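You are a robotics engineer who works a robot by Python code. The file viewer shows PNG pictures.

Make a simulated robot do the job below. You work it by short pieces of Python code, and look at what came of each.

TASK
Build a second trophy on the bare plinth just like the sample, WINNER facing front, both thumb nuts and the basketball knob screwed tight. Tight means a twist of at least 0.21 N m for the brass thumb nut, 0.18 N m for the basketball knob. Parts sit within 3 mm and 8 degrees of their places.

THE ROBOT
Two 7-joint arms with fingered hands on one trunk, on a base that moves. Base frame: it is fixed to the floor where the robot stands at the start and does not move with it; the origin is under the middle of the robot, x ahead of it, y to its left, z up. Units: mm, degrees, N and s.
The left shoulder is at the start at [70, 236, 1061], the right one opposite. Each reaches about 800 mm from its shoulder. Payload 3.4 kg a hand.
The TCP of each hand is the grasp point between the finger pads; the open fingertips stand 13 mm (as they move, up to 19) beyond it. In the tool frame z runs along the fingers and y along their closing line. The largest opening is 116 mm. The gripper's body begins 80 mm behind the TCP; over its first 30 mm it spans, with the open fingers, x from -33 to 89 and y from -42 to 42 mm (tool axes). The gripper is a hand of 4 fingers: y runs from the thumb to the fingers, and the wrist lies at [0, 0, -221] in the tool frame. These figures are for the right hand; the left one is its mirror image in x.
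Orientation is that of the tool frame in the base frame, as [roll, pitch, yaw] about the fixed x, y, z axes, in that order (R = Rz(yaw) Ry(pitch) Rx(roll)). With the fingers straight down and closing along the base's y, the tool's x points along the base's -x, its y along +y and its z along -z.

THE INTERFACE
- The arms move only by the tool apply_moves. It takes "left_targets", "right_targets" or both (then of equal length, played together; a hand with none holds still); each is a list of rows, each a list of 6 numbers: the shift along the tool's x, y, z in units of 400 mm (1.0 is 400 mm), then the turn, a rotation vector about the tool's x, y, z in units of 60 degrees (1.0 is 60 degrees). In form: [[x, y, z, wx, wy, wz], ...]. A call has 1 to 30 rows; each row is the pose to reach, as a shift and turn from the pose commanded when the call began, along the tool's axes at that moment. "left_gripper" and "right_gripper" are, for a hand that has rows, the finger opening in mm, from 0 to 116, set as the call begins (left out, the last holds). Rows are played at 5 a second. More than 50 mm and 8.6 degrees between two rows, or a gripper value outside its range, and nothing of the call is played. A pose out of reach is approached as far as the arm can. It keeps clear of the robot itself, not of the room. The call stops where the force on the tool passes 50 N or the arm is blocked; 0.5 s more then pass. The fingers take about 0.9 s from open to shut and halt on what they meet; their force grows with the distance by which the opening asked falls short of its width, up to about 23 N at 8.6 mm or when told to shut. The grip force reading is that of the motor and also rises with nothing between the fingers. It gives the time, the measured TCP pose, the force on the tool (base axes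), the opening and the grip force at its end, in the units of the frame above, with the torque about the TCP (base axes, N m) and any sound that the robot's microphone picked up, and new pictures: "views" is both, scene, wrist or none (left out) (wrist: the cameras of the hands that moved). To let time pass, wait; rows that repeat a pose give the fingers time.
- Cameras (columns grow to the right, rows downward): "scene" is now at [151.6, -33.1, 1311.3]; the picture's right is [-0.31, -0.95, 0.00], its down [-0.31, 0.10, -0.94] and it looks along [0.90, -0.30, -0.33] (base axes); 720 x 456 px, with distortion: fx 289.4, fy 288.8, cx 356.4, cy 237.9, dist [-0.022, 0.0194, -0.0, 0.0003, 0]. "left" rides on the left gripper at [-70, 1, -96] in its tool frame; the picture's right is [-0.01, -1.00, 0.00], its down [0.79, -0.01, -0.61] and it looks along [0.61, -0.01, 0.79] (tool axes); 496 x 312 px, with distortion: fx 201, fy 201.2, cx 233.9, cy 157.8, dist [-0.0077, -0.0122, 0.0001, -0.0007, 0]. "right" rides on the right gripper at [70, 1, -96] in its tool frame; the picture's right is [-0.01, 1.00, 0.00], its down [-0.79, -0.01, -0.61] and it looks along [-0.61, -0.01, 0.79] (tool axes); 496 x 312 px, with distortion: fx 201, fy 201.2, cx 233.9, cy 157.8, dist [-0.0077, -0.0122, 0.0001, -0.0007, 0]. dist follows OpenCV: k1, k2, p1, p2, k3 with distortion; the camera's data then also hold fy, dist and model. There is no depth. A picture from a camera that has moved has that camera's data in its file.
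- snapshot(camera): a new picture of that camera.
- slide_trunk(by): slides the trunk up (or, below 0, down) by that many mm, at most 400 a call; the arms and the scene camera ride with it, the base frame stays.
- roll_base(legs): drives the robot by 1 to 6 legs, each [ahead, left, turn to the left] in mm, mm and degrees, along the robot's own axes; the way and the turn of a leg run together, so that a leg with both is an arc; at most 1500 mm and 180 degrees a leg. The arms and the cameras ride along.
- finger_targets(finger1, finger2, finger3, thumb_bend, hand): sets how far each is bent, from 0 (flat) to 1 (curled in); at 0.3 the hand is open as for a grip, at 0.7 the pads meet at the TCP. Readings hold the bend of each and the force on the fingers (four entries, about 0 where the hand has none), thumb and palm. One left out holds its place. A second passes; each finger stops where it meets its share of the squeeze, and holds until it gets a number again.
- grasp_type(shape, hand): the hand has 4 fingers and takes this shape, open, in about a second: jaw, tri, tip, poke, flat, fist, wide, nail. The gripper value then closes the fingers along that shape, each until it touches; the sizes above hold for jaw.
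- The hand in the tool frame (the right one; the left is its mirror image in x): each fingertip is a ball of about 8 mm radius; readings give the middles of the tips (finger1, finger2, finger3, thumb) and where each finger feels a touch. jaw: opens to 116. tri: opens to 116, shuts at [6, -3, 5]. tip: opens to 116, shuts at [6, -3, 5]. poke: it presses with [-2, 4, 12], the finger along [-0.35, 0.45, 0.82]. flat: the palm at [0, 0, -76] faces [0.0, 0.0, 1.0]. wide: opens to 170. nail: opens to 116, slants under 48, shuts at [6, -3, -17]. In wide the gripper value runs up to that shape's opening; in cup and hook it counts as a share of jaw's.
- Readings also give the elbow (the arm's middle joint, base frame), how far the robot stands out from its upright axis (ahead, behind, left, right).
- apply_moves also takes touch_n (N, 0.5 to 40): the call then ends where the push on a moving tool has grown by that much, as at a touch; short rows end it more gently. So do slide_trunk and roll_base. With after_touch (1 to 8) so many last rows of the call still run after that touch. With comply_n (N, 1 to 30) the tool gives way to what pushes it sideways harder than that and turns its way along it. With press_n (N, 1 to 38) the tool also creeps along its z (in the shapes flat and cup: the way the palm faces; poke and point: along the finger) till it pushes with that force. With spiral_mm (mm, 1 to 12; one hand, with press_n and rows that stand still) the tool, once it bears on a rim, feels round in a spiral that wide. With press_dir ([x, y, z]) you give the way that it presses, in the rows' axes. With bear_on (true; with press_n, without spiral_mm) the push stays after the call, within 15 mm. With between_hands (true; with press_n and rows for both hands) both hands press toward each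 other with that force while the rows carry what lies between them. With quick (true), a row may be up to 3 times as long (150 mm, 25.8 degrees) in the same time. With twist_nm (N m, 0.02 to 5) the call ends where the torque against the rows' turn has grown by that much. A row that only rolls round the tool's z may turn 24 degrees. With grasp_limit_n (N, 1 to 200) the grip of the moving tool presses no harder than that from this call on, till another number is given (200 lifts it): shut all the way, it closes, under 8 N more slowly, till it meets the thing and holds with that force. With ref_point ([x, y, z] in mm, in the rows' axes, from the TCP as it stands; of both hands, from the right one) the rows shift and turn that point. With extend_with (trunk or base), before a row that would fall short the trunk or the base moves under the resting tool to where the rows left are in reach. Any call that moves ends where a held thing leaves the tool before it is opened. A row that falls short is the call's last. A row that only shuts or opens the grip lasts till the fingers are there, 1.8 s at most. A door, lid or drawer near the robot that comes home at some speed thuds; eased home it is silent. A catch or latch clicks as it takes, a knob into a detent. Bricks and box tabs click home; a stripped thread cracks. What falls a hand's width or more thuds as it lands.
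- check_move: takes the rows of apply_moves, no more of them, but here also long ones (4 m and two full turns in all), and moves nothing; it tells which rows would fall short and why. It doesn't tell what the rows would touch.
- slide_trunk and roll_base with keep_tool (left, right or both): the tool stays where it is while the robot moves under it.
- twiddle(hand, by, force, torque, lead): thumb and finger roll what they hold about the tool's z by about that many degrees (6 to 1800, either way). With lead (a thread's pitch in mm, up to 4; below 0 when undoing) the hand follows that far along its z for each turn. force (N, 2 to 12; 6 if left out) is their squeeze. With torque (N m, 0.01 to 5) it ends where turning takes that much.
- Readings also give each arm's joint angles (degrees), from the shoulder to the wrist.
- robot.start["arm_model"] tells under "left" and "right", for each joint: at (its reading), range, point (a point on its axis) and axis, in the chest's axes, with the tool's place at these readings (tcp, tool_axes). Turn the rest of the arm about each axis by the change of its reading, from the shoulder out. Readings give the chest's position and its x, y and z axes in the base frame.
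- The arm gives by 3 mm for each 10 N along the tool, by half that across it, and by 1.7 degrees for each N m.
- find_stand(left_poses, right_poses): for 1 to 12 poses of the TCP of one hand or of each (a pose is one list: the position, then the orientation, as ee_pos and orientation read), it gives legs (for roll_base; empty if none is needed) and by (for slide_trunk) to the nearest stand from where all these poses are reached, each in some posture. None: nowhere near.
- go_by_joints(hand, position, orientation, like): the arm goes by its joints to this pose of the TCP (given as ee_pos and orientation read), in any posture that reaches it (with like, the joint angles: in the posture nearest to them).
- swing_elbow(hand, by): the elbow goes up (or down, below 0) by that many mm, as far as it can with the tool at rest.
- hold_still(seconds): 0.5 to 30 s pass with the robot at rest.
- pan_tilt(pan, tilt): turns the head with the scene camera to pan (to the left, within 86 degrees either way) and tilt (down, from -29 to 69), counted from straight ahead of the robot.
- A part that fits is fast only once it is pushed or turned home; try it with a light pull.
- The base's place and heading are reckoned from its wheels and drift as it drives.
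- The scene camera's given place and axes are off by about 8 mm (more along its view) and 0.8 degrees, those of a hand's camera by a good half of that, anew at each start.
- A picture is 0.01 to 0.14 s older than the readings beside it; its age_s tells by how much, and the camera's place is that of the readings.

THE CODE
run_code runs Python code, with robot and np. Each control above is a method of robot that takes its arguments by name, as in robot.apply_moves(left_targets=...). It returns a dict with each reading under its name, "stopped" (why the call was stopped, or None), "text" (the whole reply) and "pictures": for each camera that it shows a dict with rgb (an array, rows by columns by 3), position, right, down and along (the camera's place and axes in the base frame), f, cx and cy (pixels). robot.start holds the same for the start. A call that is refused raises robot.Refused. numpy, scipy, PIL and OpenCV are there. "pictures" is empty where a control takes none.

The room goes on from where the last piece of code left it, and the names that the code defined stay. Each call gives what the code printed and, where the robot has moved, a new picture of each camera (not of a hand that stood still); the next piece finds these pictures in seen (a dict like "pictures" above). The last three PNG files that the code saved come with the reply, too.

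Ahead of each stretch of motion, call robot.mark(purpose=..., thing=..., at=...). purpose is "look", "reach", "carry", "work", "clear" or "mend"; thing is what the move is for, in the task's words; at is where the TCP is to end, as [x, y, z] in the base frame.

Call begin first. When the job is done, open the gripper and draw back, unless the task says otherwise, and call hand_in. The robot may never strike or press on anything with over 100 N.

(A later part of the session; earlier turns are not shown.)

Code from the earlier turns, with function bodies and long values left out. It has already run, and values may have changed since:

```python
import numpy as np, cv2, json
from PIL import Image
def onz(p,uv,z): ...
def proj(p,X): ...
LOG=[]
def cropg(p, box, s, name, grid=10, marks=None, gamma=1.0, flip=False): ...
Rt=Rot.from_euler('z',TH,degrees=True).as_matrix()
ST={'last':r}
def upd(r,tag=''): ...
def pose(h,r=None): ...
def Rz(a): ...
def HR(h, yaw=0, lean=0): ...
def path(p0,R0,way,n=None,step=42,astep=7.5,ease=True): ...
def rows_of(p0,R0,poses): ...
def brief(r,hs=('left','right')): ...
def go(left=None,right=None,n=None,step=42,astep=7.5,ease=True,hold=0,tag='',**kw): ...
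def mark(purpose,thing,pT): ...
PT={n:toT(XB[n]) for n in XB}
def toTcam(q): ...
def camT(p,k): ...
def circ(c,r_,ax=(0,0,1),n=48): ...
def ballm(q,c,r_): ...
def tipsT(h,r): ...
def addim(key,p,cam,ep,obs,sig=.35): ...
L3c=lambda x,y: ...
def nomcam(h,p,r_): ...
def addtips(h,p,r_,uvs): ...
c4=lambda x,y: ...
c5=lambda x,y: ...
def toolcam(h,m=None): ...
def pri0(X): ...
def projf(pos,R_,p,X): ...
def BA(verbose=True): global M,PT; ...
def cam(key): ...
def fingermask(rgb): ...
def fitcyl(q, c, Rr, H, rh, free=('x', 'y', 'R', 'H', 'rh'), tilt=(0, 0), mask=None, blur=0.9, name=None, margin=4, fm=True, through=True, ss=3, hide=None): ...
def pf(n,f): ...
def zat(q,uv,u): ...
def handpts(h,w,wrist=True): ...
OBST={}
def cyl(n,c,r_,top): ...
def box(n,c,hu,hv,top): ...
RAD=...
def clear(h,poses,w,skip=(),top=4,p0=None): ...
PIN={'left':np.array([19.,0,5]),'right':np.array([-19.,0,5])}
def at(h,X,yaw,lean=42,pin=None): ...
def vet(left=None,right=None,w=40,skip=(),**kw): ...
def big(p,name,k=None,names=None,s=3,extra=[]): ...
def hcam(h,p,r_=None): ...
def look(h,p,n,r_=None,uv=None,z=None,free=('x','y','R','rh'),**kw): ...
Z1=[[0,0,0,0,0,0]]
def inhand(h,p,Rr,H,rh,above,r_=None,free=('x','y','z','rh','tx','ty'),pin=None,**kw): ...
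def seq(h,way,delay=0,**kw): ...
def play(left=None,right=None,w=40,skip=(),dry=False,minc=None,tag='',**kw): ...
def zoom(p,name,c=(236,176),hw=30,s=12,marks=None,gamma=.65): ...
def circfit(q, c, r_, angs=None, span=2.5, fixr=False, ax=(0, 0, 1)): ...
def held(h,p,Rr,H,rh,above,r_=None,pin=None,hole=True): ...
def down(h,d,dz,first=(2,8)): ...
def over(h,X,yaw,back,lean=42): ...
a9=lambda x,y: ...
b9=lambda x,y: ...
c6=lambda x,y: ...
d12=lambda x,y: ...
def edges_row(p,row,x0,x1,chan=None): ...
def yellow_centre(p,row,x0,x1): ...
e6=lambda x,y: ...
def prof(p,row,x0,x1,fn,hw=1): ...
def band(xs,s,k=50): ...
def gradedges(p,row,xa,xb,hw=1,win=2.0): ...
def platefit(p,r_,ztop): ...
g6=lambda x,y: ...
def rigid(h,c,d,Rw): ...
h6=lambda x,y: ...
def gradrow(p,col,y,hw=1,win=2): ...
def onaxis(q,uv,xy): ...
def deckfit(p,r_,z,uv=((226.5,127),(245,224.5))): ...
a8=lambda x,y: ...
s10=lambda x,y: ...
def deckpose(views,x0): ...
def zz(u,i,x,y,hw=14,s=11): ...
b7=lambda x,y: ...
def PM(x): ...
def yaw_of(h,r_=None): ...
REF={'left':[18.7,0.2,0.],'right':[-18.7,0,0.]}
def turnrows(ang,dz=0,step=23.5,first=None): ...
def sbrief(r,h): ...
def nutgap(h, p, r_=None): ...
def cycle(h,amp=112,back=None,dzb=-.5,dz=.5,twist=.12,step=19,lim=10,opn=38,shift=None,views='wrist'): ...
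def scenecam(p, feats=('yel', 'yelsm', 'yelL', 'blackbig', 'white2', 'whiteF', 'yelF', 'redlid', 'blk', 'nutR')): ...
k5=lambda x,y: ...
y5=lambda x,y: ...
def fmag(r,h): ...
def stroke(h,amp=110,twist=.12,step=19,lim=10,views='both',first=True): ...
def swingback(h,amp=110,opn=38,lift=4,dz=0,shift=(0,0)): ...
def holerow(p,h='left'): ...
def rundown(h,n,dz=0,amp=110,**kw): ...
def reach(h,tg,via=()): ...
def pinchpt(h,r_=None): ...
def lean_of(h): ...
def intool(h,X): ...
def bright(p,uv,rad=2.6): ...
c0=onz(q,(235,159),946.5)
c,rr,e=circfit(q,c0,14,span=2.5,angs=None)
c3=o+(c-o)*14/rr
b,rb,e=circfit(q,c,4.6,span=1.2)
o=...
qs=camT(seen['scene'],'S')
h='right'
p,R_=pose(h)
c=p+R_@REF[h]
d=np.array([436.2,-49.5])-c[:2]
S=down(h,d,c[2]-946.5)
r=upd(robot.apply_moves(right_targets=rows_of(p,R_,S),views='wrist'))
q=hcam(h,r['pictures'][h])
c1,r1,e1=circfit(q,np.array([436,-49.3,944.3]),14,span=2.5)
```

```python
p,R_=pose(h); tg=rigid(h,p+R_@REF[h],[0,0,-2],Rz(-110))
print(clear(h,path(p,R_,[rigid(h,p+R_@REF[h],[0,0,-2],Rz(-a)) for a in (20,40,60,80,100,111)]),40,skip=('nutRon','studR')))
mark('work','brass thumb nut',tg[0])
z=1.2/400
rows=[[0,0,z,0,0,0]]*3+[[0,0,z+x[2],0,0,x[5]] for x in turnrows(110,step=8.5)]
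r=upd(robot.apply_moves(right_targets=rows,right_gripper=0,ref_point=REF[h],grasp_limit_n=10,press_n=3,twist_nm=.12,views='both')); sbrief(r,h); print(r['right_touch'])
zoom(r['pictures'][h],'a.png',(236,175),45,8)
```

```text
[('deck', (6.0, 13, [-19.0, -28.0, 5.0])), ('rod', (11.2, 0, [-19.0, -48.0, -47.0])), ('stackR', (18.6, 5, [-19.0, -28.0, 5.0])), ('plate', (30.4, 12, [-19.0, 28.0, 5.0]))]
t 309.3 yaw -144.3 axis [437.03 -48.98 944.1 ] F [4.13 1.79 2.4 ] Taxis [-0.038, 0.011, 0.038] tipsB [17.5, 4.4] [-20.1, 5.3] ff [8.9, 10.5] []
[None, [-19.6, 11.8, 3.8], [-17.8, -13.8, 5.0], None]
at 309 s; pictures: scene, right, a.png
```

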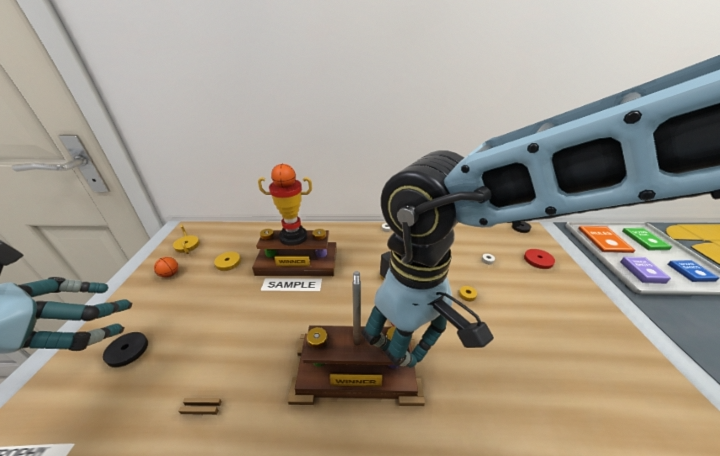

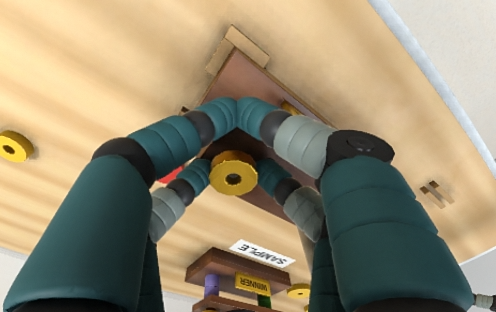

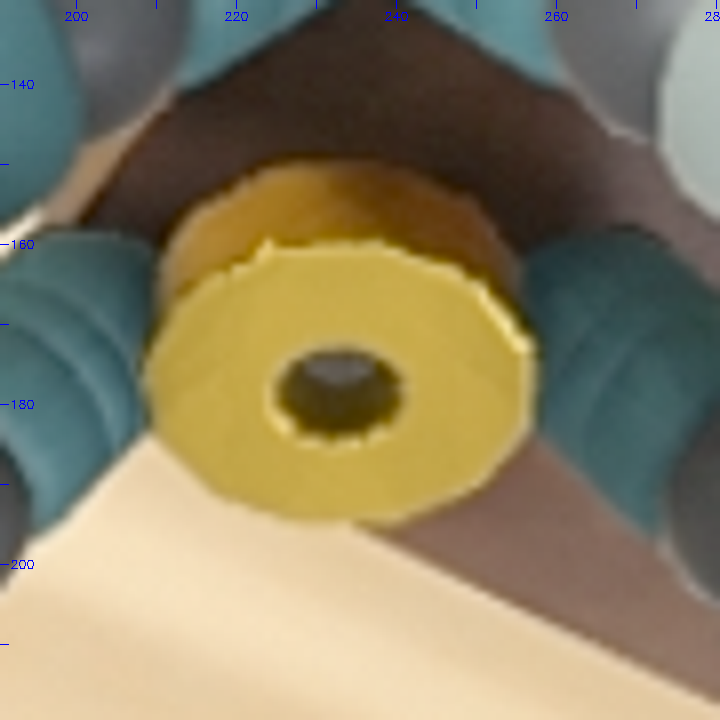

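```python
def nutz(r,h='right',z0=942):
    q=hcam(h,r['pictures'][h],r); p,R_=pose(h,r); c=p+R_@REF[h]
    c1,r1,e1=circfit(q,np.r_[c[:2],z0],13.8,span=2.5); o=q['position']; c3=o+(c1-o)*13.8/r1
    # height from the known place of the nut in the hand (on the pinch axis)
    cz=onaxis(q,proj(q,c1)[0],c[:2]); return np.round(R_.T@(c3-p),1),round(c3[2],1),round(cz[2],1)
mark('work','brass thumb nut',pose(h)[0])
r=swingback(h,shift=(.7,.3)); print(nutz(r))
if not r['stopped'] and fmag(r,h)<2.5 and max(r[h+'_finger forces'])<1.5:
    r=stroke(h); print(r['right_touch']); pa=r['pictures'][h]
    if not r['stopped'] and fmag(r,h)<7: r=rundown(h,1)
```

```text
t 312.3 yaw -34.0 axis [434.59 -47.43 943.27] F [ 0.44 -0.04 -0.2 ] Taxis [0.002, 0.003, 0.034] tipsB [27.1, 4.9] [-26.8, 5.1] ff [0.1, 0.0] []
(array([-19.1,   0.7,  -0.1]), np.float64(943.4), np.float64(943.8))
t 316.2 yaw -143.8 axis [436.95 -47.77 942.4 ] F [ 1.76 -0.4  -2.  ] Taxis [-0.006, -0.041, 0.045] tipsB [18.4, 3.4] [-18.6, 4.9] ff [8.1, 9.5] []
[None, [-17.9, 13.4, 4.5], [-18.8, -12.6, 4.5], None]
t 319.2 yaw -34.0 axis [436.29 -48.62 943.77] F [-0.09 -0.04  0.  ] Taxis [0.012, 0.026, -0.062] tipsB [26.5, 3.7] [-28.4, 3.8] ff [0.0, 0.0] []
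t 326.1 yaw -144.6 axis [436.65 -49.62 942.37] F [ 3.38  0.97 -0.4 ] Taxis [-0.039, -0.033, 0.022] tipsB [18.7, 3.6] [-18.9, 4.5] ff [7.5, 9.6] []
at 326 s; pictures: scene, a.png
```

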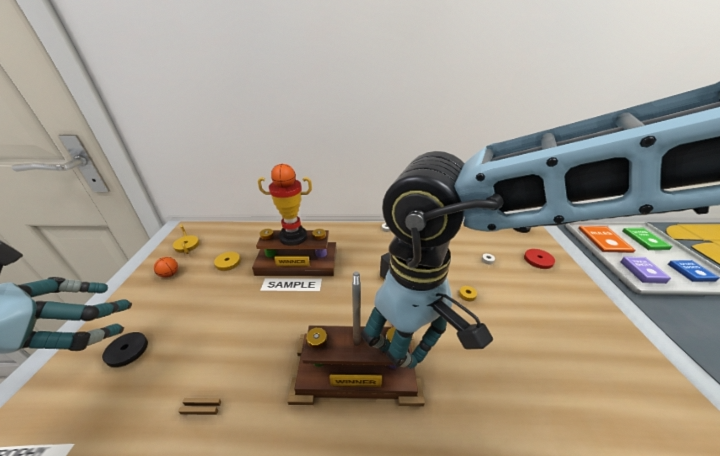

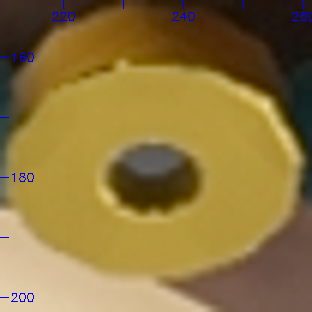

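```python
pics=[]
def cyc(h,dz=0,shift=(0,0),amp=110,twist=.12):
    r=swingback(h,amp=amp,dz=dz,shift=shift); ps=(r['pictures'][h],r)
    if r['stopped'] or fmag(r,h)>2.5 or max(r[h+'_finger forces'])>1.5: print('ABORT after swing'); return None
    r=stroke(h,amp=amp,twist=twist); pics.append((r['pictures'][h],r,ps))
    if r['stopped'] or fmag(r,h)>7: print('END'); return None
    return r
for dz,sh in((.6,(.3,0)),(0,(0,0)),(0,(0,0)),(0,(0,0))):
    if cyc(h,dz=-dz,shift=sh) is None: break
for p_,r_,ps in pics: print(nutz(ps[1]))
Image.fromarray(np.hstack([zoom(p_,None,(234,177),26,6,gamma=.7) for p_,_,_ in pics])).save('a.png')
```

```text
t 329.2 yaw -34.0 axis [436.33 -47.85 942.87] F [ 0.   0.  -0.2] Taxis [0.01, 0.038, 0.01] tipsB [26.0, 4.7] [-26.6, 5.6] ff [0.1, 0.0] []
t 336.1 yaw -144.0 axis [436.04 -47.86 943.87] F [ 2.23 -1.08 -2.5 ] Taxis [0.012, -0.054, 0.021] tipsB [17.9, 3.7] [-17.7, 5.0] ff [8.2, 10.7] []
t 339.0 yaw -34.1 axis [435.49 -48.03 943.16] F [ 0.55 -0.32 -0.2 ] Taxis [0.019, -0.012, -0.009] tipsB [26.9, 4.1] [-27.0, 4.8] ff [0.0, 0.0] []
t 345.9 yaw -143.9 axis [436.5  -48.51 943.07] F [ 0.8  -0.12 -2.7 ] Taxis [-0.025, -0.008, 0.061] tipsB [19.6, 4.2] [-18.8, 4.2] ff [7.3, 7.8] []
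t 348.8 yaw -34.0 axis [436.94 -47.71 943.26] F [-0.32 -0.55  0.3 ] Taxis [0.012, 0.012, -0.062] tipsB [27.2, 5.1] [-27.2, 4.3] ff [0.1, 0.0] []
t 355.7 yaw -144.1 axis [436.98 -48.61 943.63] F [ 1.77 -0.72 -2.8 ] Taxis [-0.032, -0.045, 0.07] tipsB [19.3, 3.5] [-18.9, 5.2] ff [8.3, 9.0] []
t 358.8 yaw -34.0 axis [436.46 -48.42 942.76] F [-0.88 -0.23  0.  ] Taxis [-0.004, 0.009, -0.023] tipsB [27.5, 4.9] [-27.7, 4.8] ff [0.0, 0.1] []
t 362.3 yaw -143.8 axis [437.2  -48.43 942.9 ] F [-0.54  0.86 -1.4 ] Taxis [-0.019, 0.041, 0.021] tipsB [17.3, 4.2] [-18.6, 3.9] ff [8.3, 7.6] []
(array([-20.5,   1.4,   1.2]), np.float64(941.7), np.float64(943.6))
(array([-21.5,  -0. ,   2.1]), np.float64(941.1), np.float64(944.1))
(array([-21.3,   0.9,   2.3]), np.float64(941.0), np.float64(943.8))
(array([-21.1,   0.6,   2.3]), np.float64(940.5), np.float64(943.0))
at 362 s; pictures: scene, a.png
```

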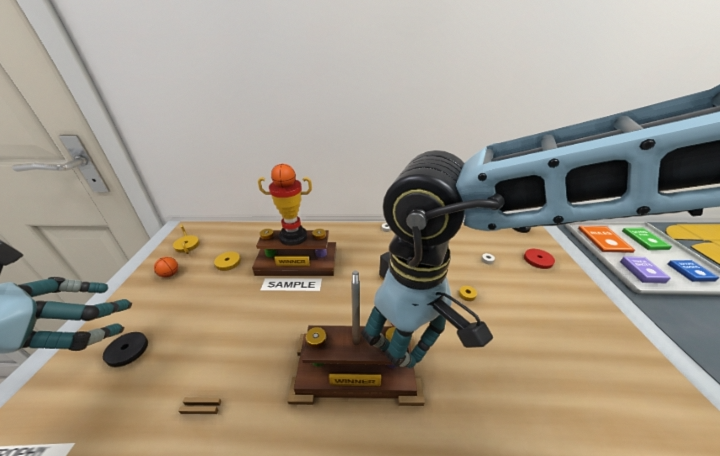

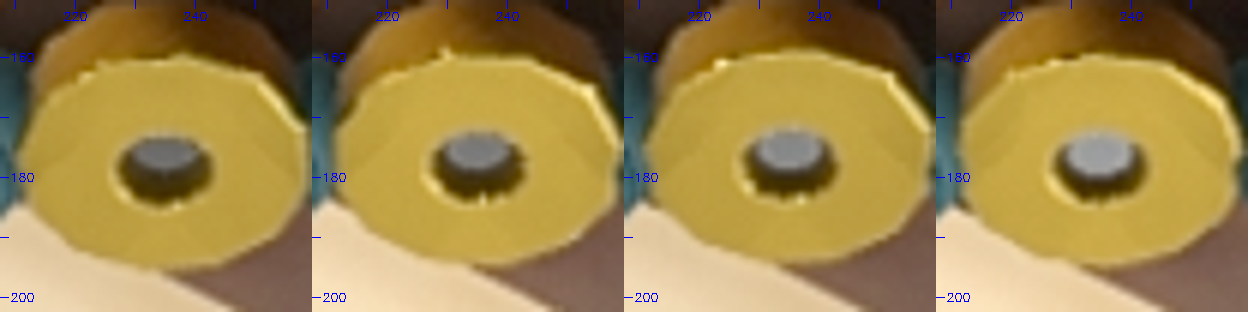

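```python
pics=[]
for dz,sh in((0,(0,0)),(0,(0,0)),(0,(0,0)),(0,(0,0))):
    r=cyc(h,dz=dz,shift=sh)
    if r is None: break
    print(r['right_touch'])
Image.fromarray(np.hstack([zoom(p_,None,(234,177),26,6,gamma=.7) for p_,_,_ in pics])).save('a.png')
for p_,r_,ps in pics: print(nutz(ps[1],z0=940))
```

```text
t 365.2 yaw -34.1 axis [436.09 -48.76 944.83] F [ 0.08 -0.5   0.1 ] Taxis [0.032, -0.032, 0.003] tipsB [26.7, 4.1] [-27.5, 5.4] ff [0.0, 0.0] []
t 372.1 yaw -144.3 axis [437.35 -48.97 942.33] F [ 3.51  2.3  -1.3 ] Taxis [-0.01, 0.014, 0.063] tipsB [18.8, 3.9] [-19.4, 3.6] ff [7.7, 8.8] []
[None, [-17.4, 14.6, 4.0], [-18.3, -14.0, 4.2], None]
t 375.1 yaw -34.0 axis [435.3  -46.85 943.67] F [0.58 1.29 0.2 ] Taxis [0.002, -0.012, -0.004] tipsB [27.6, 4.2] [-27.0, 4.0] ff [0.0, 0.1] []
t 379.2 yaw -144.0 axis [438.27 -48.94 943.57] F [ 1.3  -0.89 -3.4 ] Taxis [-0.001, -0.034, 0.048] tipsB [18.9, 3.7] [-17.7, 4.7] ff [7.4, 9.1] []
[None, [-18.4, 13.0, 4.6], [-17.2, -12.4, 3.6], None]
t 382.3 yaw -34.0 axis [436.09 -48.91 943.87] F [-0.37 -0.14  0.2 ] Taxis [-0.027, -0.023, -0.046] tipsB [27.2, 4.2] [-27.0, 4.9] ff [0.0, 0.1] []
t 389.3 yaw -144.0 axis [437.95 -48.1  943.  ] F [ 2.42 -1.01 -1.6 ] Taxis [-0.049, -0.018, 0.032] tipsB [19.2, 3.6] [-19.0, 5.0] ff [7.3, 9.2] []
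[None, [-18.4, 12.8, 3.8], [-18.9, -12.8, 5.1], None]
t 392.2 yaw -34.0 axis [436.56 -47.34 942.67] F [1.45 0.12 0.3 ] Taxis [0.0, -0.014, 0.027] tipsB [27.1, 3.9] [-28.0, 4.6] ff [0.0, 0.0] []
t 399.1 yaw -143.9 axis [435.82 -48.13 943.33] F [ 3.   -0.57  0.5 ] Taxis [-0.036, -0.025, 0.002] tipsB [18.7, 4.2] [-19.1, 5.1] ff [7.7, 9.9] []
[None, [-20.8, 13.1, 3.9], [-16.5, -13.8, 5.4], None]
(array([-20.3,  -0.5,   2.9]), np.float64(942.0), np.float64(943.7))
(array([-19.3,   1. ,   2.7]), np.float64(940.9), np.float64(941.6))
(array([-20.5,   0.4,   3.8]), np.float64(940.1), np.float64(942.1))
(array([-21.3,   0.8,   4.5]), np.float64(938.2), np.float64(941.0))
at 399 s; pictures: scene, a.png
```

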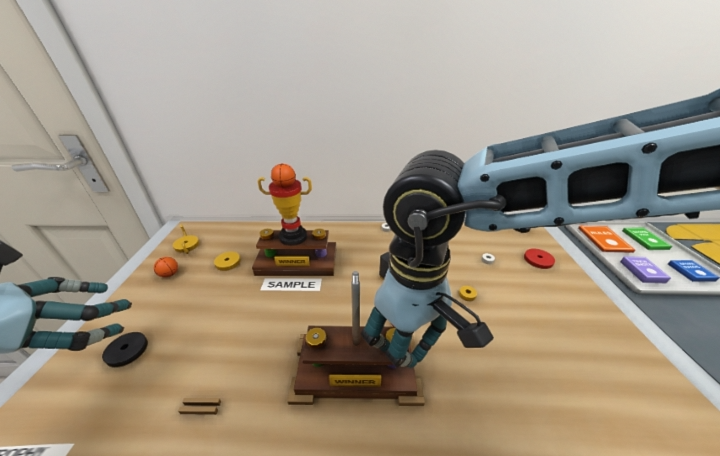

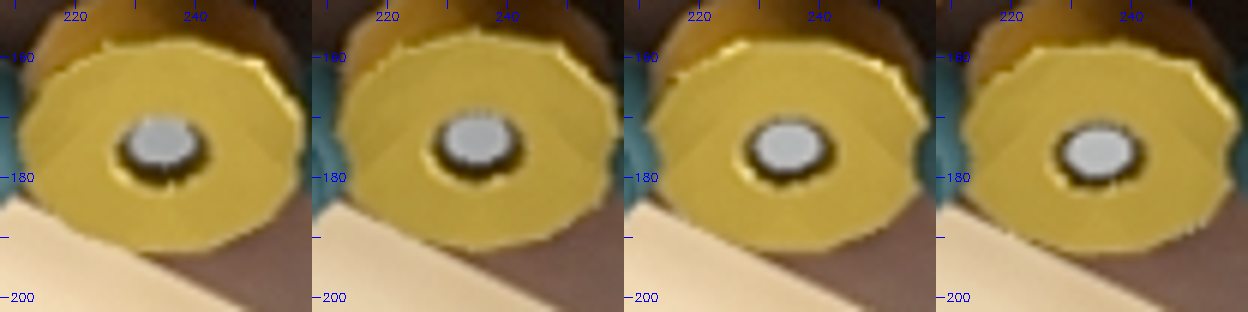

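```python
pics=[]
for dz,sh in((0.3,(0.3,0)),(0,(0,0)),(0,(0,0))):
    r=cyc(h,dz=dz,shift=sh)
    print(ST['last']['right_touch'])
    if r is None: break
Image.fromarray(np.hstack([zoom(p_,None,(234,177),26,6,gamma=.7) for p_,_,_ in pics]+[zoom(LOG[67][1]['pictures']['left'],None,(236,177),26,6,gamma=.7)])).save('a.png')
```

```text
t 404.1 yaw -33.8 axis [436.6  -49.29 944.3 ] F [ 1.16 -0.52 -0.2 ] Taxis [0.059, -0.007, 0.004] tipsB [27.6, 3.6] [-26.4, 5.0] ff [0.1, 0.0] []
t 408.0 yaw -144.1 axis [436.14 -48.93 942.47] F [ 0.52 -0.23 -1.  ] Taxis [-0.01, -0.045, 0.009] tipsB [18.9, 4.3] [-17.5, 4.9] ff [8.3, 8.5] []
[None, [-18.1, 14.9, 4.3], [-19.1, -12.1, 3.8], None]
t 410.9 yaw -34.0 axis [435.38 -46.7  943.27] F [-0.12 -0.8  -0.6 ] Taxis [0.016, 0.013, -0.014] tipsB [27.0, 3.9] [-26.9, 4.6] ff [0.1, 0.0] []
t 417.8 yaw -143.8 axis [436.32 -48.09 943.07] F [ 2.4   0.16 -1.4 ] Taxis [0.003, -0.015, 0.044] tipsB [19.3, 4.0] [-20.8, 3.8] ff [6.5, 7.7] []
[None, [-16.7, 13.9, 3.4], [-20.0, -13.4, 2.9], None]
t 420.8 yaw -34.1 axis [435.85 -48.42 943.9 ] F [-0.22 -0.83 -0.1 ] Taxis [0.003, 0.024, -0.045] tipsB [28.6, 3.8] [-28.5, 4.9] ff [0.1, 0.1] []
t 424.9 yaw -144.1 axis [435.6  -48.07 941.37] F [ 1.58 -0.79 -1.4 ] Taxis [0.014, 0.01, 0.089] tipsB [18.9, 4.2] [-18.9, 5.1] ff [9.2, 10.2] []
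[None, [-20.1, 12.8, 4.0], [-17.4, -12.6, 5.1], None]
at 425 s; pictures: scene, a.png
```

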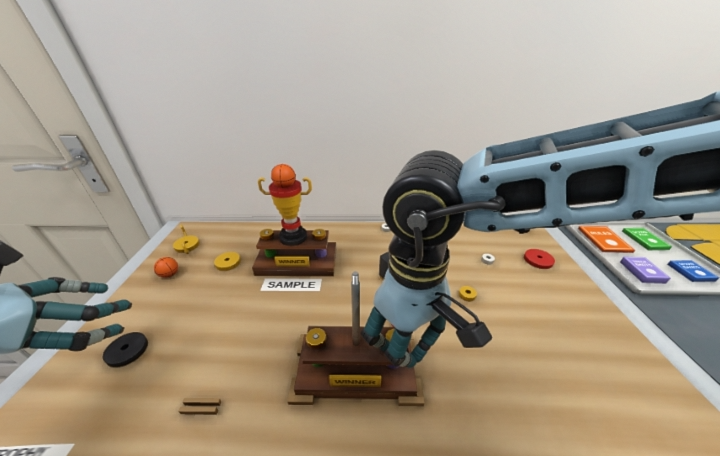

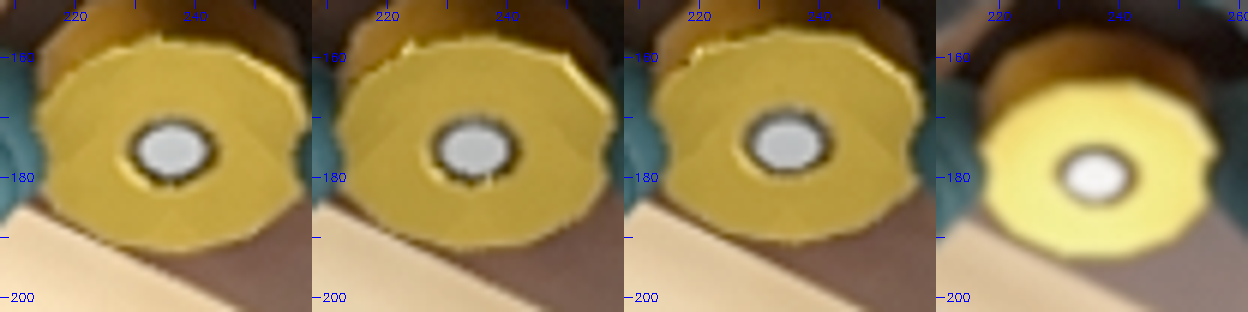

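```python
r=swingback(h,amp=104,opn=36,dz=.7)
if not r['stopped'] and fmag(r,h)<2.5 and max(r[h+'_finger forces'])<1.5:
    r=upd(robot.apply_moves(right_targets=Z1,right_gripper=0,grasp_limit_n=18)); sbrief(r,h); print(r['right_touch'])
    if all(t is not None and t[2]<8 for t in r['right_touch'][1:3]) and fmag(r,h)<5:
        r=upd(robot.apply_moves(right_targets=turnrows(96,step=4),ref_point=REF[h],twist_nm=.28,views='both')); sbrief(r,h); print(r['right_touch'])
        zoom(r['pictures'][h],'a.png',(236,175),45,8)
```

```text
t 427.9 yaw -39.9 axis [436.32 -48.9  942.8 ] F [-0.6  -0.12  0.2 ] Taxis [-0.012, -0.006, -0.029] tipsB [25.8, 3.5] [-26.6, 5.1] ff [0.0, 0.1] []
t 433.1 yaw -39.9 axis [436.53 -48.8  942.3 ] F [ 0.71  0.38 -1.8 ] Taxis [0.005, 0.041, -0.016] tipsB [18.9, 3.9] [-17.0, 3.8] ff [15.3, 15.1] []
[None, [-18.4, 13.9, 3.6], [-18.4, -12.0, 4.0], None]
t 438.8 yaw -111.8 axis [436.81 -47.82 941.33] F [1.47 1.2  1.1 ] Taxis [-0.008, -0.02, 0.237] tipsB [18.1, 3.5] [-18.9, 4.5] ff [16.7, 18.6] ['stopped in row 19 (right hand): the torque grew by the amount asked; the commanded pose is now the measured one']
[None, [-19.3, 14.1, 3.9], [-18.5, -13.0, 3.6], None]
at 439 s; pictures: scene, right, a.png
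```

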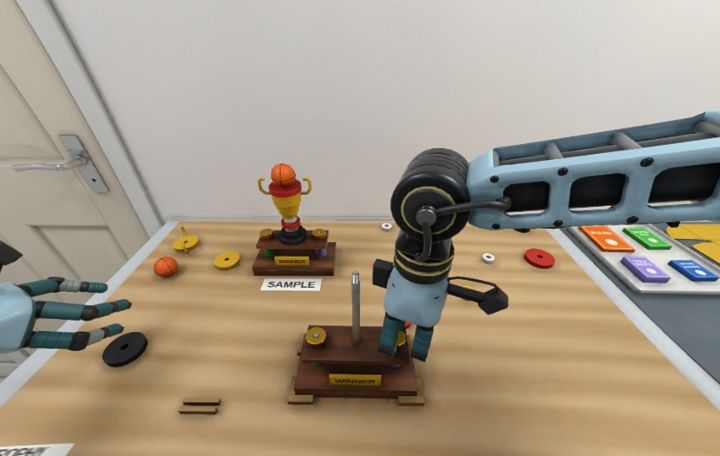

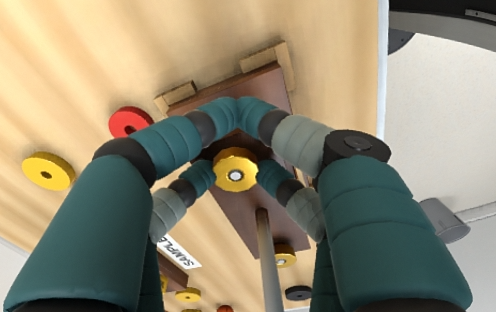

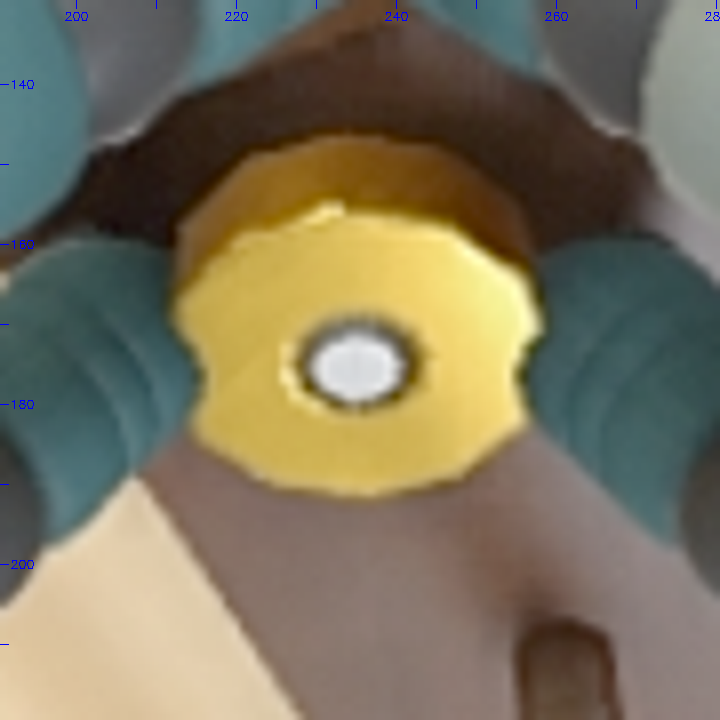

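```python
for i in (70,71): sbrief(LOG[i][1],'left')
rows=turnrows(6,step=2); rows+=[rows[-1]]*3
r=upd(robot.apply_moves(right_targets=rows,ref_point=REF[h],twist_nm=.2,views='none')); sbrief(r,h); print(r['right_touch'], r['right_ft_torque'])
```

```text
t 269.0 yaw 82.7 axis [438.7   60.82 941.1 ] F [-0.65 -1.1  -0.4 ] Taxis [-0.004, -0.008, 0.129] tipsB [15.2, 4.1] [-14.8, 4.3] ff [18.8, 17.1] ['stopped in row 15 (left hand): the torque grew by the amount asked; the commanded pose is now the measured one']
t 271.1 yaw 77.0 axis [437.66  59.65 941.9 ] F [-2.46 -1.69 -0.3 ] Taxis [-0.033, -0.009, 0.377] tipsB [15.2, 4.1] [-14.8, 4.3] ff [22.3, 19.9] []
t 440.9 yaw -117.6 axis [436.64 -48.23 942.33] F [ 0.4   0.36 -1.1 ] Taxis [-0.005, 0.024, 0.363] tipsB [19.2, 4.8] [-18.9, 4.5] ff [19.0, 20.0] []
[None, [-20.3, 13.4, 3.9], [-16.9, -12.9, 3.8], None] [-0.01, 0.04, 0.36]
at 441 s; pictures: scene, right
```

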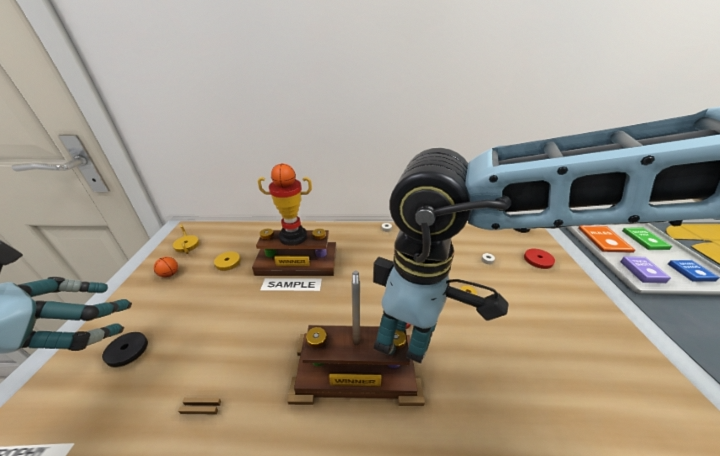

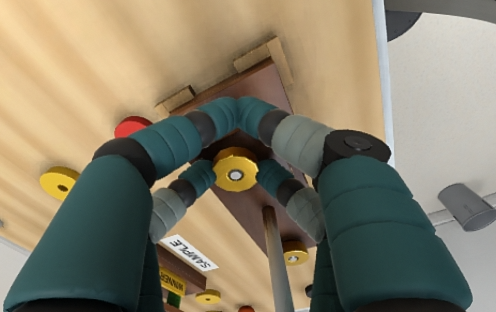

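```python
OBST.pop('nutRon'); OBST.pop('studR'); cyl('nutR2',(437.5,-47.8),14,940)
pl=robot.snapshot(camera='left')['pictures']['left']
def ontable(h,p,n,r_=None,name='a.png',ztop=868.6,R0=None):
    q=hcam(h,p,r_); R0=R0 or RAD[n]
    c,rr,e=circfit(q,np.r_[PT[n][:2],ztop],R0,span=4)
    f=fitcyl(q,c,rr,10.4,5.3,free=('x','y','R','rh'),through=True,name=name); pf(n,f); print('  circfit',c,round(rr,2),round(e,2))
    return f
f=ontable('left',pl,'blackbig')
print(pinchpt('left'))
ROD=np.array([437.6,7.3,1058.5])
for h_,X,yaws,ln in(('left',ROD+[0,0,15],(-65,-50,-80),54),('left',[438,7.3,934],(-65,-50,-80),54),('right',[826.5,-420,868],(-20,-5,10),50),('right',ROD+[0,0,15],(65,50),50),('right',[438,7.3,944],(65,50),50)):
    for y in yaws: print(h_,X,y,reach(h_,at(h_,X,y,ln)))
```

```text
blackbig c [464.48 382.49 868.6 ] R 28.81 H 10.40 rh 5.44 tx 0.00 ty 0.00 b 0.92 rms 4.87
  circfit [464.63 382.62 868.6 ] 28.8 0.08
[467.69 385.27 933.13]
left [ 437.6    7.3 1073.5] -65 ['every row is in reach']
left [ 437.6    7.3 1073.5] -50 ['every row is in reach']
left [ 437.6    7.3 1073.5] -80 ['every row is in reach']
left [438, 7.3, 934] -65 ['every row is in reach']
left [438, 7.3, 934] -50 ['left hand would fall short: row 1 (row 1: joint 4 at its end (1 is at the shoulder); short by 235.0 mm and 12.0 degrees; the last pose is in reach with the trunk moved by -50.0 mm; with extend_with the robot looks for a place from which the rows are in reach)']
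left [438, 7.3, 934] -80 ['every row is in reach']
right [826.5, -420, 868] -20 ['every row is in reach']
right [826.5, -420, 868] -5 ['every row is in reach']
right [826.5, -420, 868] 10 ['right hand would fall short: row 1 (row 1: the arm is stretched; short by 6.0 mm and 1.0 degrees; no clear posture reaches the last pose from here; it does with the base 100.0 mm ahead and 0.0 to the left; it does with the tool turned by [-17.0, -18.0, -16.0] degrees about the base axes; with extend_with the robot looks for a place from which the rows are in reach)']
right [ 437.6    7.3 1073.5] 65 ['right hand would fall short: row 1 (row 1: joint 3, 7 at its end (1 is at the shoulder); short by 41.0 mm and 44.0 degrees; another posture of the arm reaches the last pose; with extend_with the robot looks for a place from which the rows are in reach)']
right [ 437.6    7.3 1073.5] 50 ['every row is in reach']
right [438, 7.3, 944] 65 ['right hand would fall short: row 1 (row 1: joint 3, 7 at its end (1 is at the shoulder); short by 13.0 mm and 34.0 degrees; another posture of the arm reaches the last pose; with extend_with the robot looks for a place from which the rows are in reach)']
right [438, 7.3, 944] 50 ['every row is in reach']
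at 441 s; pictures: scene, a.png
```

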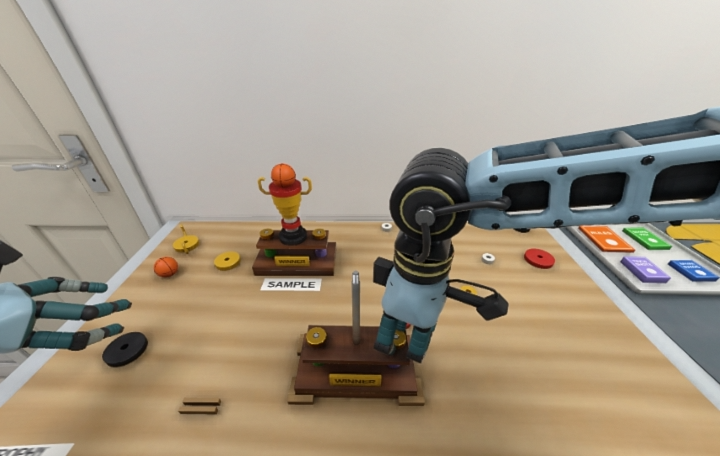

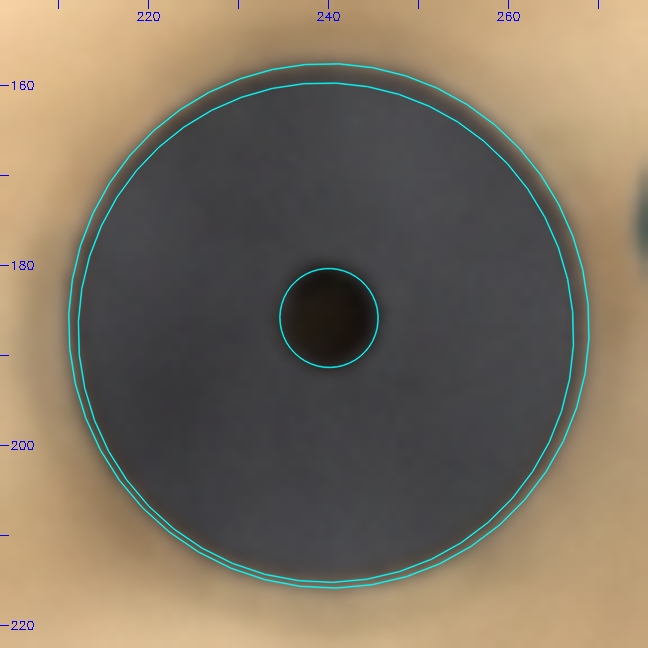

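```python
PT['blackbig'][:2]=[464.5,382.5]; RAD['blackbig']=28.8
h='right'; pn=pinchpt(h); y0=yaw_of(h)
wayR=[at(h,pn+[0,-1,16],y0,0), at(h,pn+[12,-40,42],y0+12,2), at(h,[620,-260,985],-62,26), at(h,[800,-408,925],-14,48), at(h,[826.5,-420,892],-12,50)]
SR=seq(h,wayR,delay=1)
SL=seq('left',[at('left',[464.5,382.5,884],-32,54)],delay=len(SR)-6,n=6)
mark('reach','black discs',SR[-1][0])
r=play(left=SL,right=SR,w={'left':74,'right':58},skip=('nutR2','blackbig','blk'),minc=2,dry=True)
print(clear('right',SR[1:],58,p0=SR[0],top=5), clear('left',SL,74))
```

```text
left clear [('table', (17.7, 18, [19.0, -45.0, 5.0])), ('holder', (99.9, 18, [19.0, -51.0, -18.0])), ('ball', (102.8, 18, [-19.0, 45.0, 5.0]))]
right clear [('deck', (4.5, 0, [-19.0, 37.0, 5.0])), ('rod', (21.1, 0, [-38.0, 0.0, -112.0])), ('stackR', (23.8, 0, [-19.0, 37.0, 5.0]))]
19 rows; hands apart 339 ['every row is in reach']
[('deck', (10.8, 0, [-19.0, 37.0, 5.0])), ('nutR2', (14.8, 0, [-19.0, -37.0, 5.0])), ('blk', (19.1, 17, [-19.0, 37.0, 5.0])), ('rod', (21.7, 0, [-38.0, 0.0, -90.0])), ('table', (25.7, 17, [-19.0, -37.0, 5.0]))] [('blackbig', (13.7, 18, [19.0, 45.0, 5.0])), ('table', (17.7, 18, [19.0, -45.0, 5.0])), ('holder', (99.9, 18, [19.0, -51.0, -18.0])), ('ball', (102.8, 18, [-19.0, 45.0, 5.0]))]
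at 441 s; pictures: scene
```

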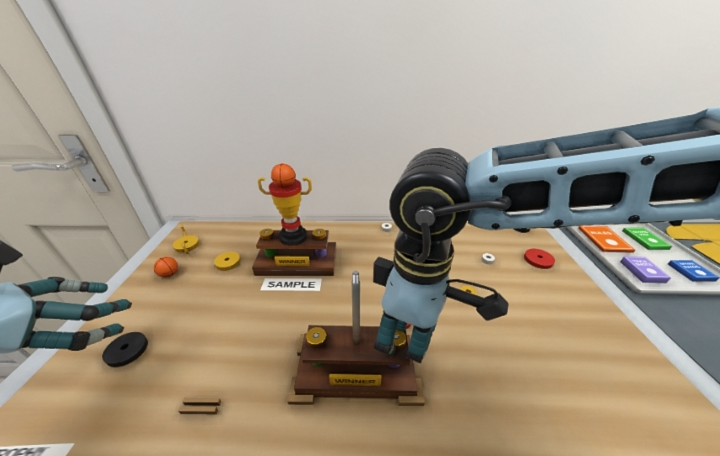

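```python
r=play(left=SL,right=SR,w={'left':74,'right':58},skip=('nutR2','blackbig','blk'),minc=2,left_gripper=72,right_gripper=58,views='both')
fL=ontable('left',r['pictures']['left'],'blackbig',name='a.png'); fR=ontable('right',r['pictures']['right'],'blk',name='b.png')
print(pinchpt('left'),pinchpt('right'))
```

```text
left clear [('table', (17.7, 18, [19.0, -45.0, 5.0])), ('holder', (99.9, 18, [19.0, -51.0, -18.0])), ('ball', (102.8, 18, [-19.0, 45.0, 5.0]))]
right clear [('deck', (4.5, 0, [-19.0, 37.0, 5.0])), ('rod', (21.1, 0, [-38.0, 0.0, -112.0])), ('stackR', (23.8, 0, [-19.0, 37.0, 5.0]))]
19 rows; hands apart 339 ['every row is in reach']
t 447.0 stopped: None
  left T [469.9  377.25 902.5 ] z [0.688, -0.427, -0.586] w 71.9 gf 0.0 F [0.28 0.11 0.5 ] Tq [ 0.01  0.03 -0.01] ff [0.0, 0.1, 0.0, 0.0, 0.0, 0.1]
   tips [[-19.3, 44.2, 4.3], [19.0, 44.5, 4.7], [18.8, -44.4, 5.2], [-18.7, -43.6, 5.2]] q [121.8, 123.3, -116.6, 127.2, -77.3, 52.2, -122.0]
  right T [ 831.49 -422.95  909.9 ] z [0.75, -0.162, -0.641] w 57.8 gf 0.1 F [-0.21  0.56  0.3 ] Tq [-0.   -0.02 -0.01] ff [0.0, 0.1, 0.0, 0.0, 0.1, 0.1]
   tips [[19.4, 37.2, 5.5], [-19.2, 37.5, 4.0], [-18.9, -37.2, 5.4], [19.2, -37.5, 5.7]] q [96.6, 32.9, -113.5, 35.6, -87.4, 34.9, -67.3]
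   ["left joints allow a turn about the tool's z of: [50.0, -360.0]", "right joints allow a turn about the tool's z of: [240.0, -100.0]"]
blackbig c [463.98 381.95 868.6 ] R 28.53 H 10.40 rh 5.88 tx 0.00 ty 0.00 b 0.66 rms 7.52
  circfit [464.03 381.8  868.6 ] 28.92 0.09
blk c [ 825.69 -419.96  868.6 ] R 21.94 H 10.40 rh 5.88 tx 0.00 ty 0.00 b 0.31 rms 4.54
  circfit [ 825.82 -419.96  868.6 ] 22.03 0.07
[463.9  381.03 884.18] [ 823.36 -421.03  892.12]
at 447 s; pictures: scene, right, left, a.png, b.png
```

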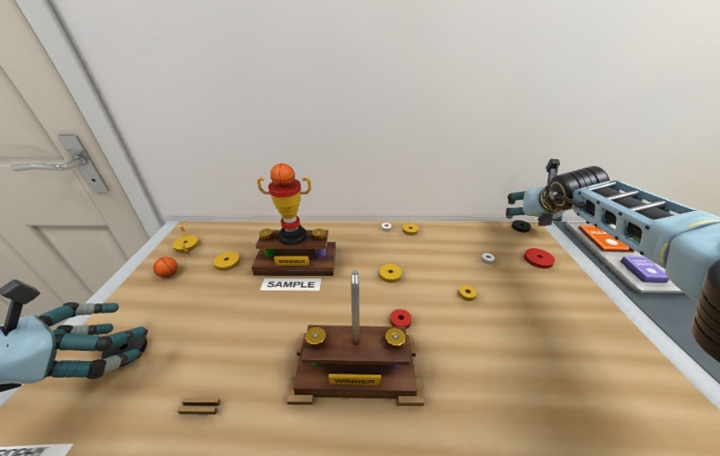

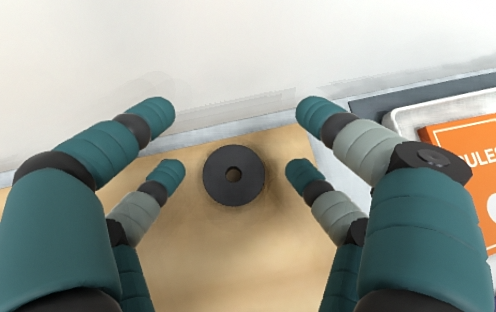

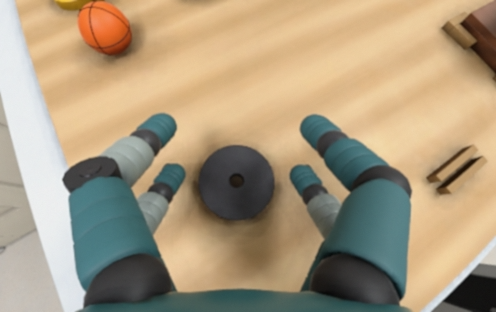

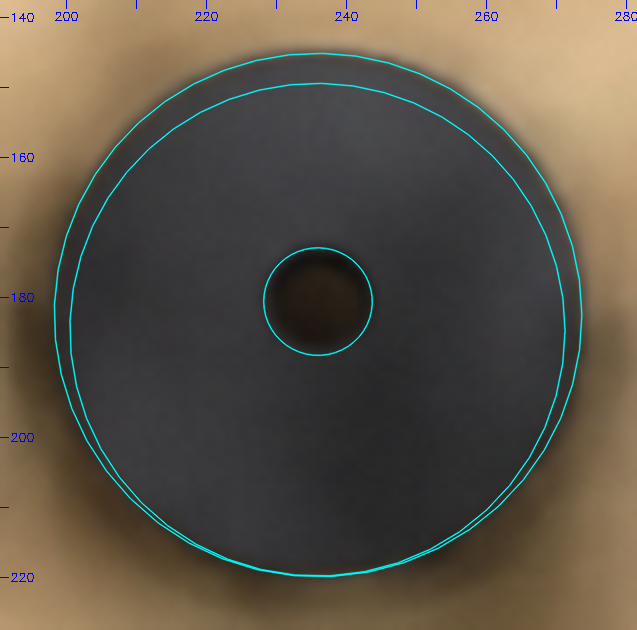

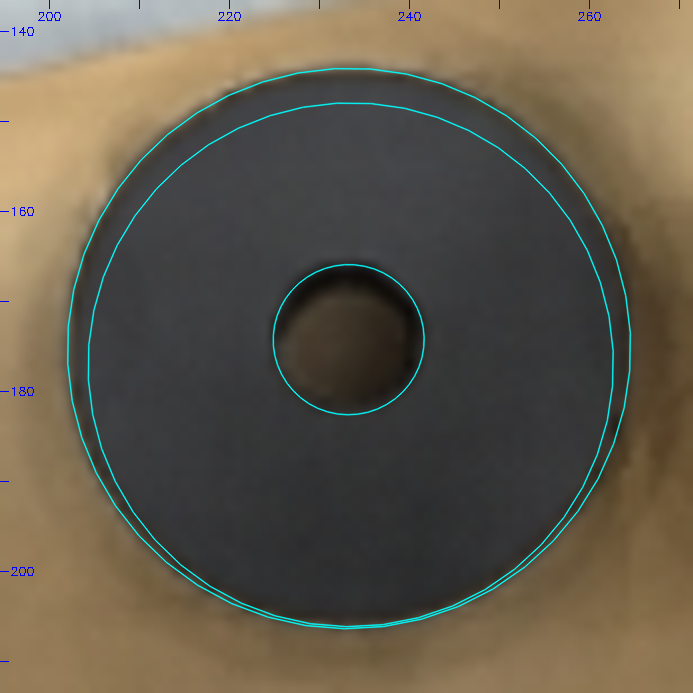

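```python
def lower(h,c,n,zt=864.5,touch=2.0):
    pn=pinchpt(h); d=np.array(c[:2])-pn[:2]; dz=pn[2]-zt
    p,R_=pose(h); zs=[z for z in (3,dz-12,dz-7,dz-3.5,dz) if z>=3]; zs=sorted(set(zs))
    S=[(p+np.r_[d,-z],R_) for z in zs]
    mark('reach',n,S[-1][0])
    r=upd(robot.apply_moves(**{h+'_targets':rows_of(p,R_,S)},touch_n=touch,views='wrist'))
    print('t',r['time_s'],'pinch',pinchpt(h),'F',np.round(np.array(r[h+'_wrist_force'])@Rt,1),r[h+'_finger forces'],r.get(h+'_touch'),r['stopped']); return r
r=lower('left',fL['c'],'big black disc'); 
fL=ontable('left',r['pictures']['left'],'blackbig',name='a.png')
r=lower('right',fR['c'],'small black disc')
fR=ontable('right',r['pictures']['right'],'blk',name='b.png')
```

```text
t 448.9 pinch [463.37 383.82 867.48] F [0.1 0.8 0. ] [0.1, 0.0, 0.1, 0.0, 0.0, 0.0] None stopped in row 5 (left hand): the force on the tool changed by as much as was asked; the commanded pose now lies on the row's line, as far along as the tool got
blackbig c [463.21 382.25 868.6 ] R 29.00 H 10.40 rh 5.70 tx 0.00 ty 0.00 b 0.59 rms 7.90
  circfit [463.44 382.18 868.6 ] 29.04 0.07
t 451.0 pinch [ 825.54 -419.46  867.42] F [ 0.5 -0.2  0.2] [0.0, 0.3, 0.1, 0.1, 0.1, 0.0] [None, [-22.4, 40.8, 12.9], None, None] stopped in row 5 (right hand): the force on the tool changed by as much as was asked; the commanded pose now lies on the row's line, as far along as the tool got
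blk c [ 825.52 -419.54  868.6 ] R 22.12 H 10.40 rh 5.78 tx 0.00 ty 0.00 b 0.41 rms 7.17
  circfit [ 825.74 -419.56  868.6 ] 21.94 0.07
at 451 s; pictures: scene, right, left, a.png, b.png
```

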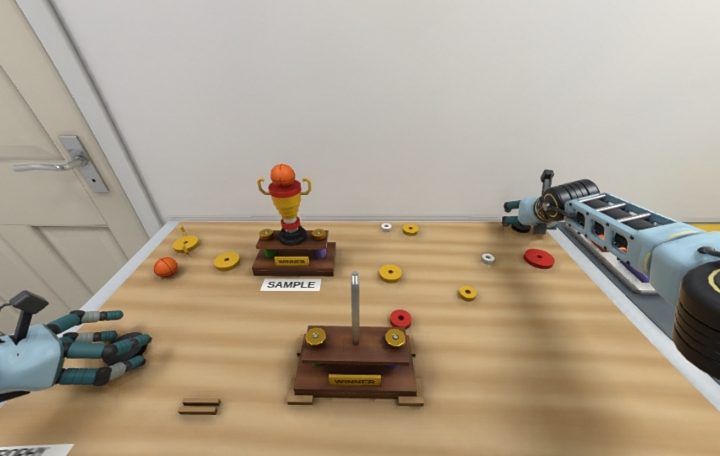

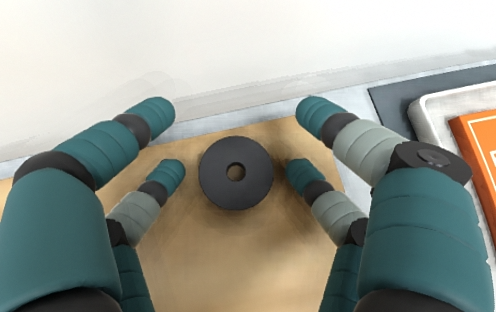

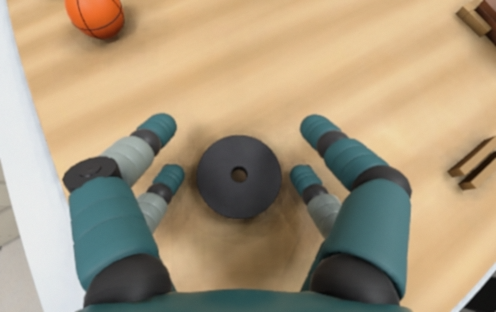

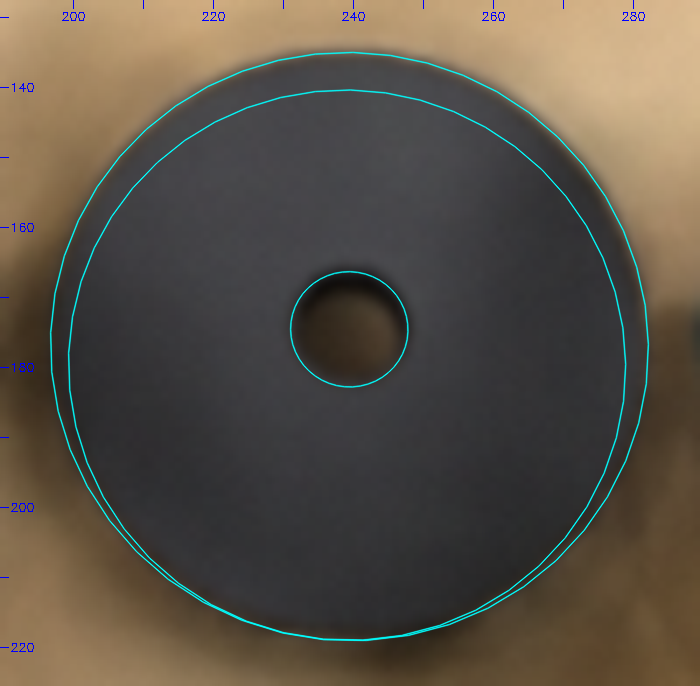

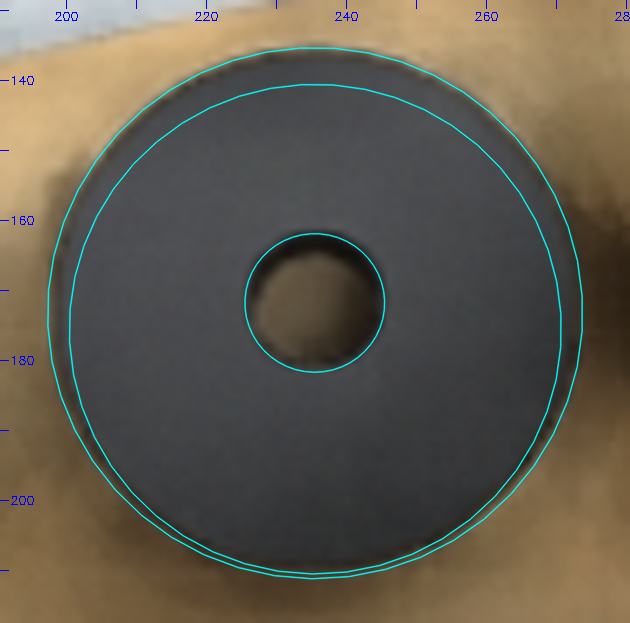

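```python
r=upd(robot.apply_moves(left_targets=Z1,right_targets=Z1,left_gripper=0,right_gripper=0,grasp_limit_n=10,views='wrist'))
brief(r); print(r['left_touch'],r['right_touch'])
def inh(h,p,n,r_=None,name='a.png'):
    q=hcam(h,p,r_); pp,R_=pose(h,r_); pn=pp+R_@PIN[h]
    c,rr,e=circfit(q,pn+[0,0,1.2],RAD[n],span=3.5); b,rb,eb=circfit(q,c,5.8,span=1.2)
    print(n,'outer',c,'R %.2f e %.2f'%(rr,e),'hole',b,'r %.2f e %.2f'%(rb,eb),'| rel pinch (fwd,left)',np.round(Rz(-yaw_of(h,r_))@(c-pn),1),'uv',proj(q,c)[0])
    if name: zoom(p,name,(236,176),50,7,marks=[proj(q,circ(c,rr)),proj(q,circ(b,rb))])
    return R_.T@(c-pp)
RAD['blackbig']=29; RAD['blk']=22
HL=inh('left',r['pictures']['left'],'blackbig'); HRr=inh('right',r['pictures']['right'],'blk',name='b.png')
```

```text
t 456.1 stopped: None
  left T [469.08 379.4  885.9 ] z [0.688, -0.427, -0.586] w 15.6 gf 9.7 F [0.27 0.42 3.3 ] Tq [-0.    0.04  0.03] ff [0.1, 9.1, 9.3, 0.0, 0.0, 0.0]
   tips [[-19.1, 6.1, 3.5], [19.0, 33.2, 5.0], [19.3, -34.5, 5.1], [-18.5, -4.4, 4.4]] q [122.3, 124.1, -120.2, 126.3, -78.2, 50.4, -124.4]
  right T [ 833.72 -421.78  885.2 ] z [0.75, -0.162, -0.641] w 9.4 gf 10.2 F [ 0.3  -1.06  0.3 ] Tq [-0.06  0.01 -0.04] ff [0.0, 9.8, 8.8, 0.1, 0.0, 0.0]
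   tips [[18.8, 7.2, 3.8], [-18.7, 28.3, 4.0], [-18.9, -26.7, 3.7], [19.3, -4.5, 3.1]] q [93.1, 31.1, -112.7, 32.2, -86.8, 32.6, -68.4]
   ["left joints allow a turn about the tool's z of: [50.0, -360.0]", "right joints allow a turn about the tool's z of: [240.0, -100.0]"]
[None, [19.0, 28.9, 6.3], [20.0, -30.2, 5.4], None] [None, [-19.5, 23.4, 5.8], [-19.1, -19.3, 4.1], None]
blackbig outer [462.42 383.97 868.78] R 27.57 e 0.15 hole [463.43 382.9  868.78] r 5.68 e 0.06 | rel pinch (fwd,left) [-1.   0.3  1.2] uv [236.79 176.83]
blk outer [ 825.18 -420.46  868.62] R 21.92 e 0.06 hole [ 825.12 -420.52  868.62] r 5.82 e 0.07 | rel pinch (fwd,left) [-0.3 -0.7  1.2] uv [236.49 172.11]
at 456 s; pictures: scene, right, left, a.png, b.png
```

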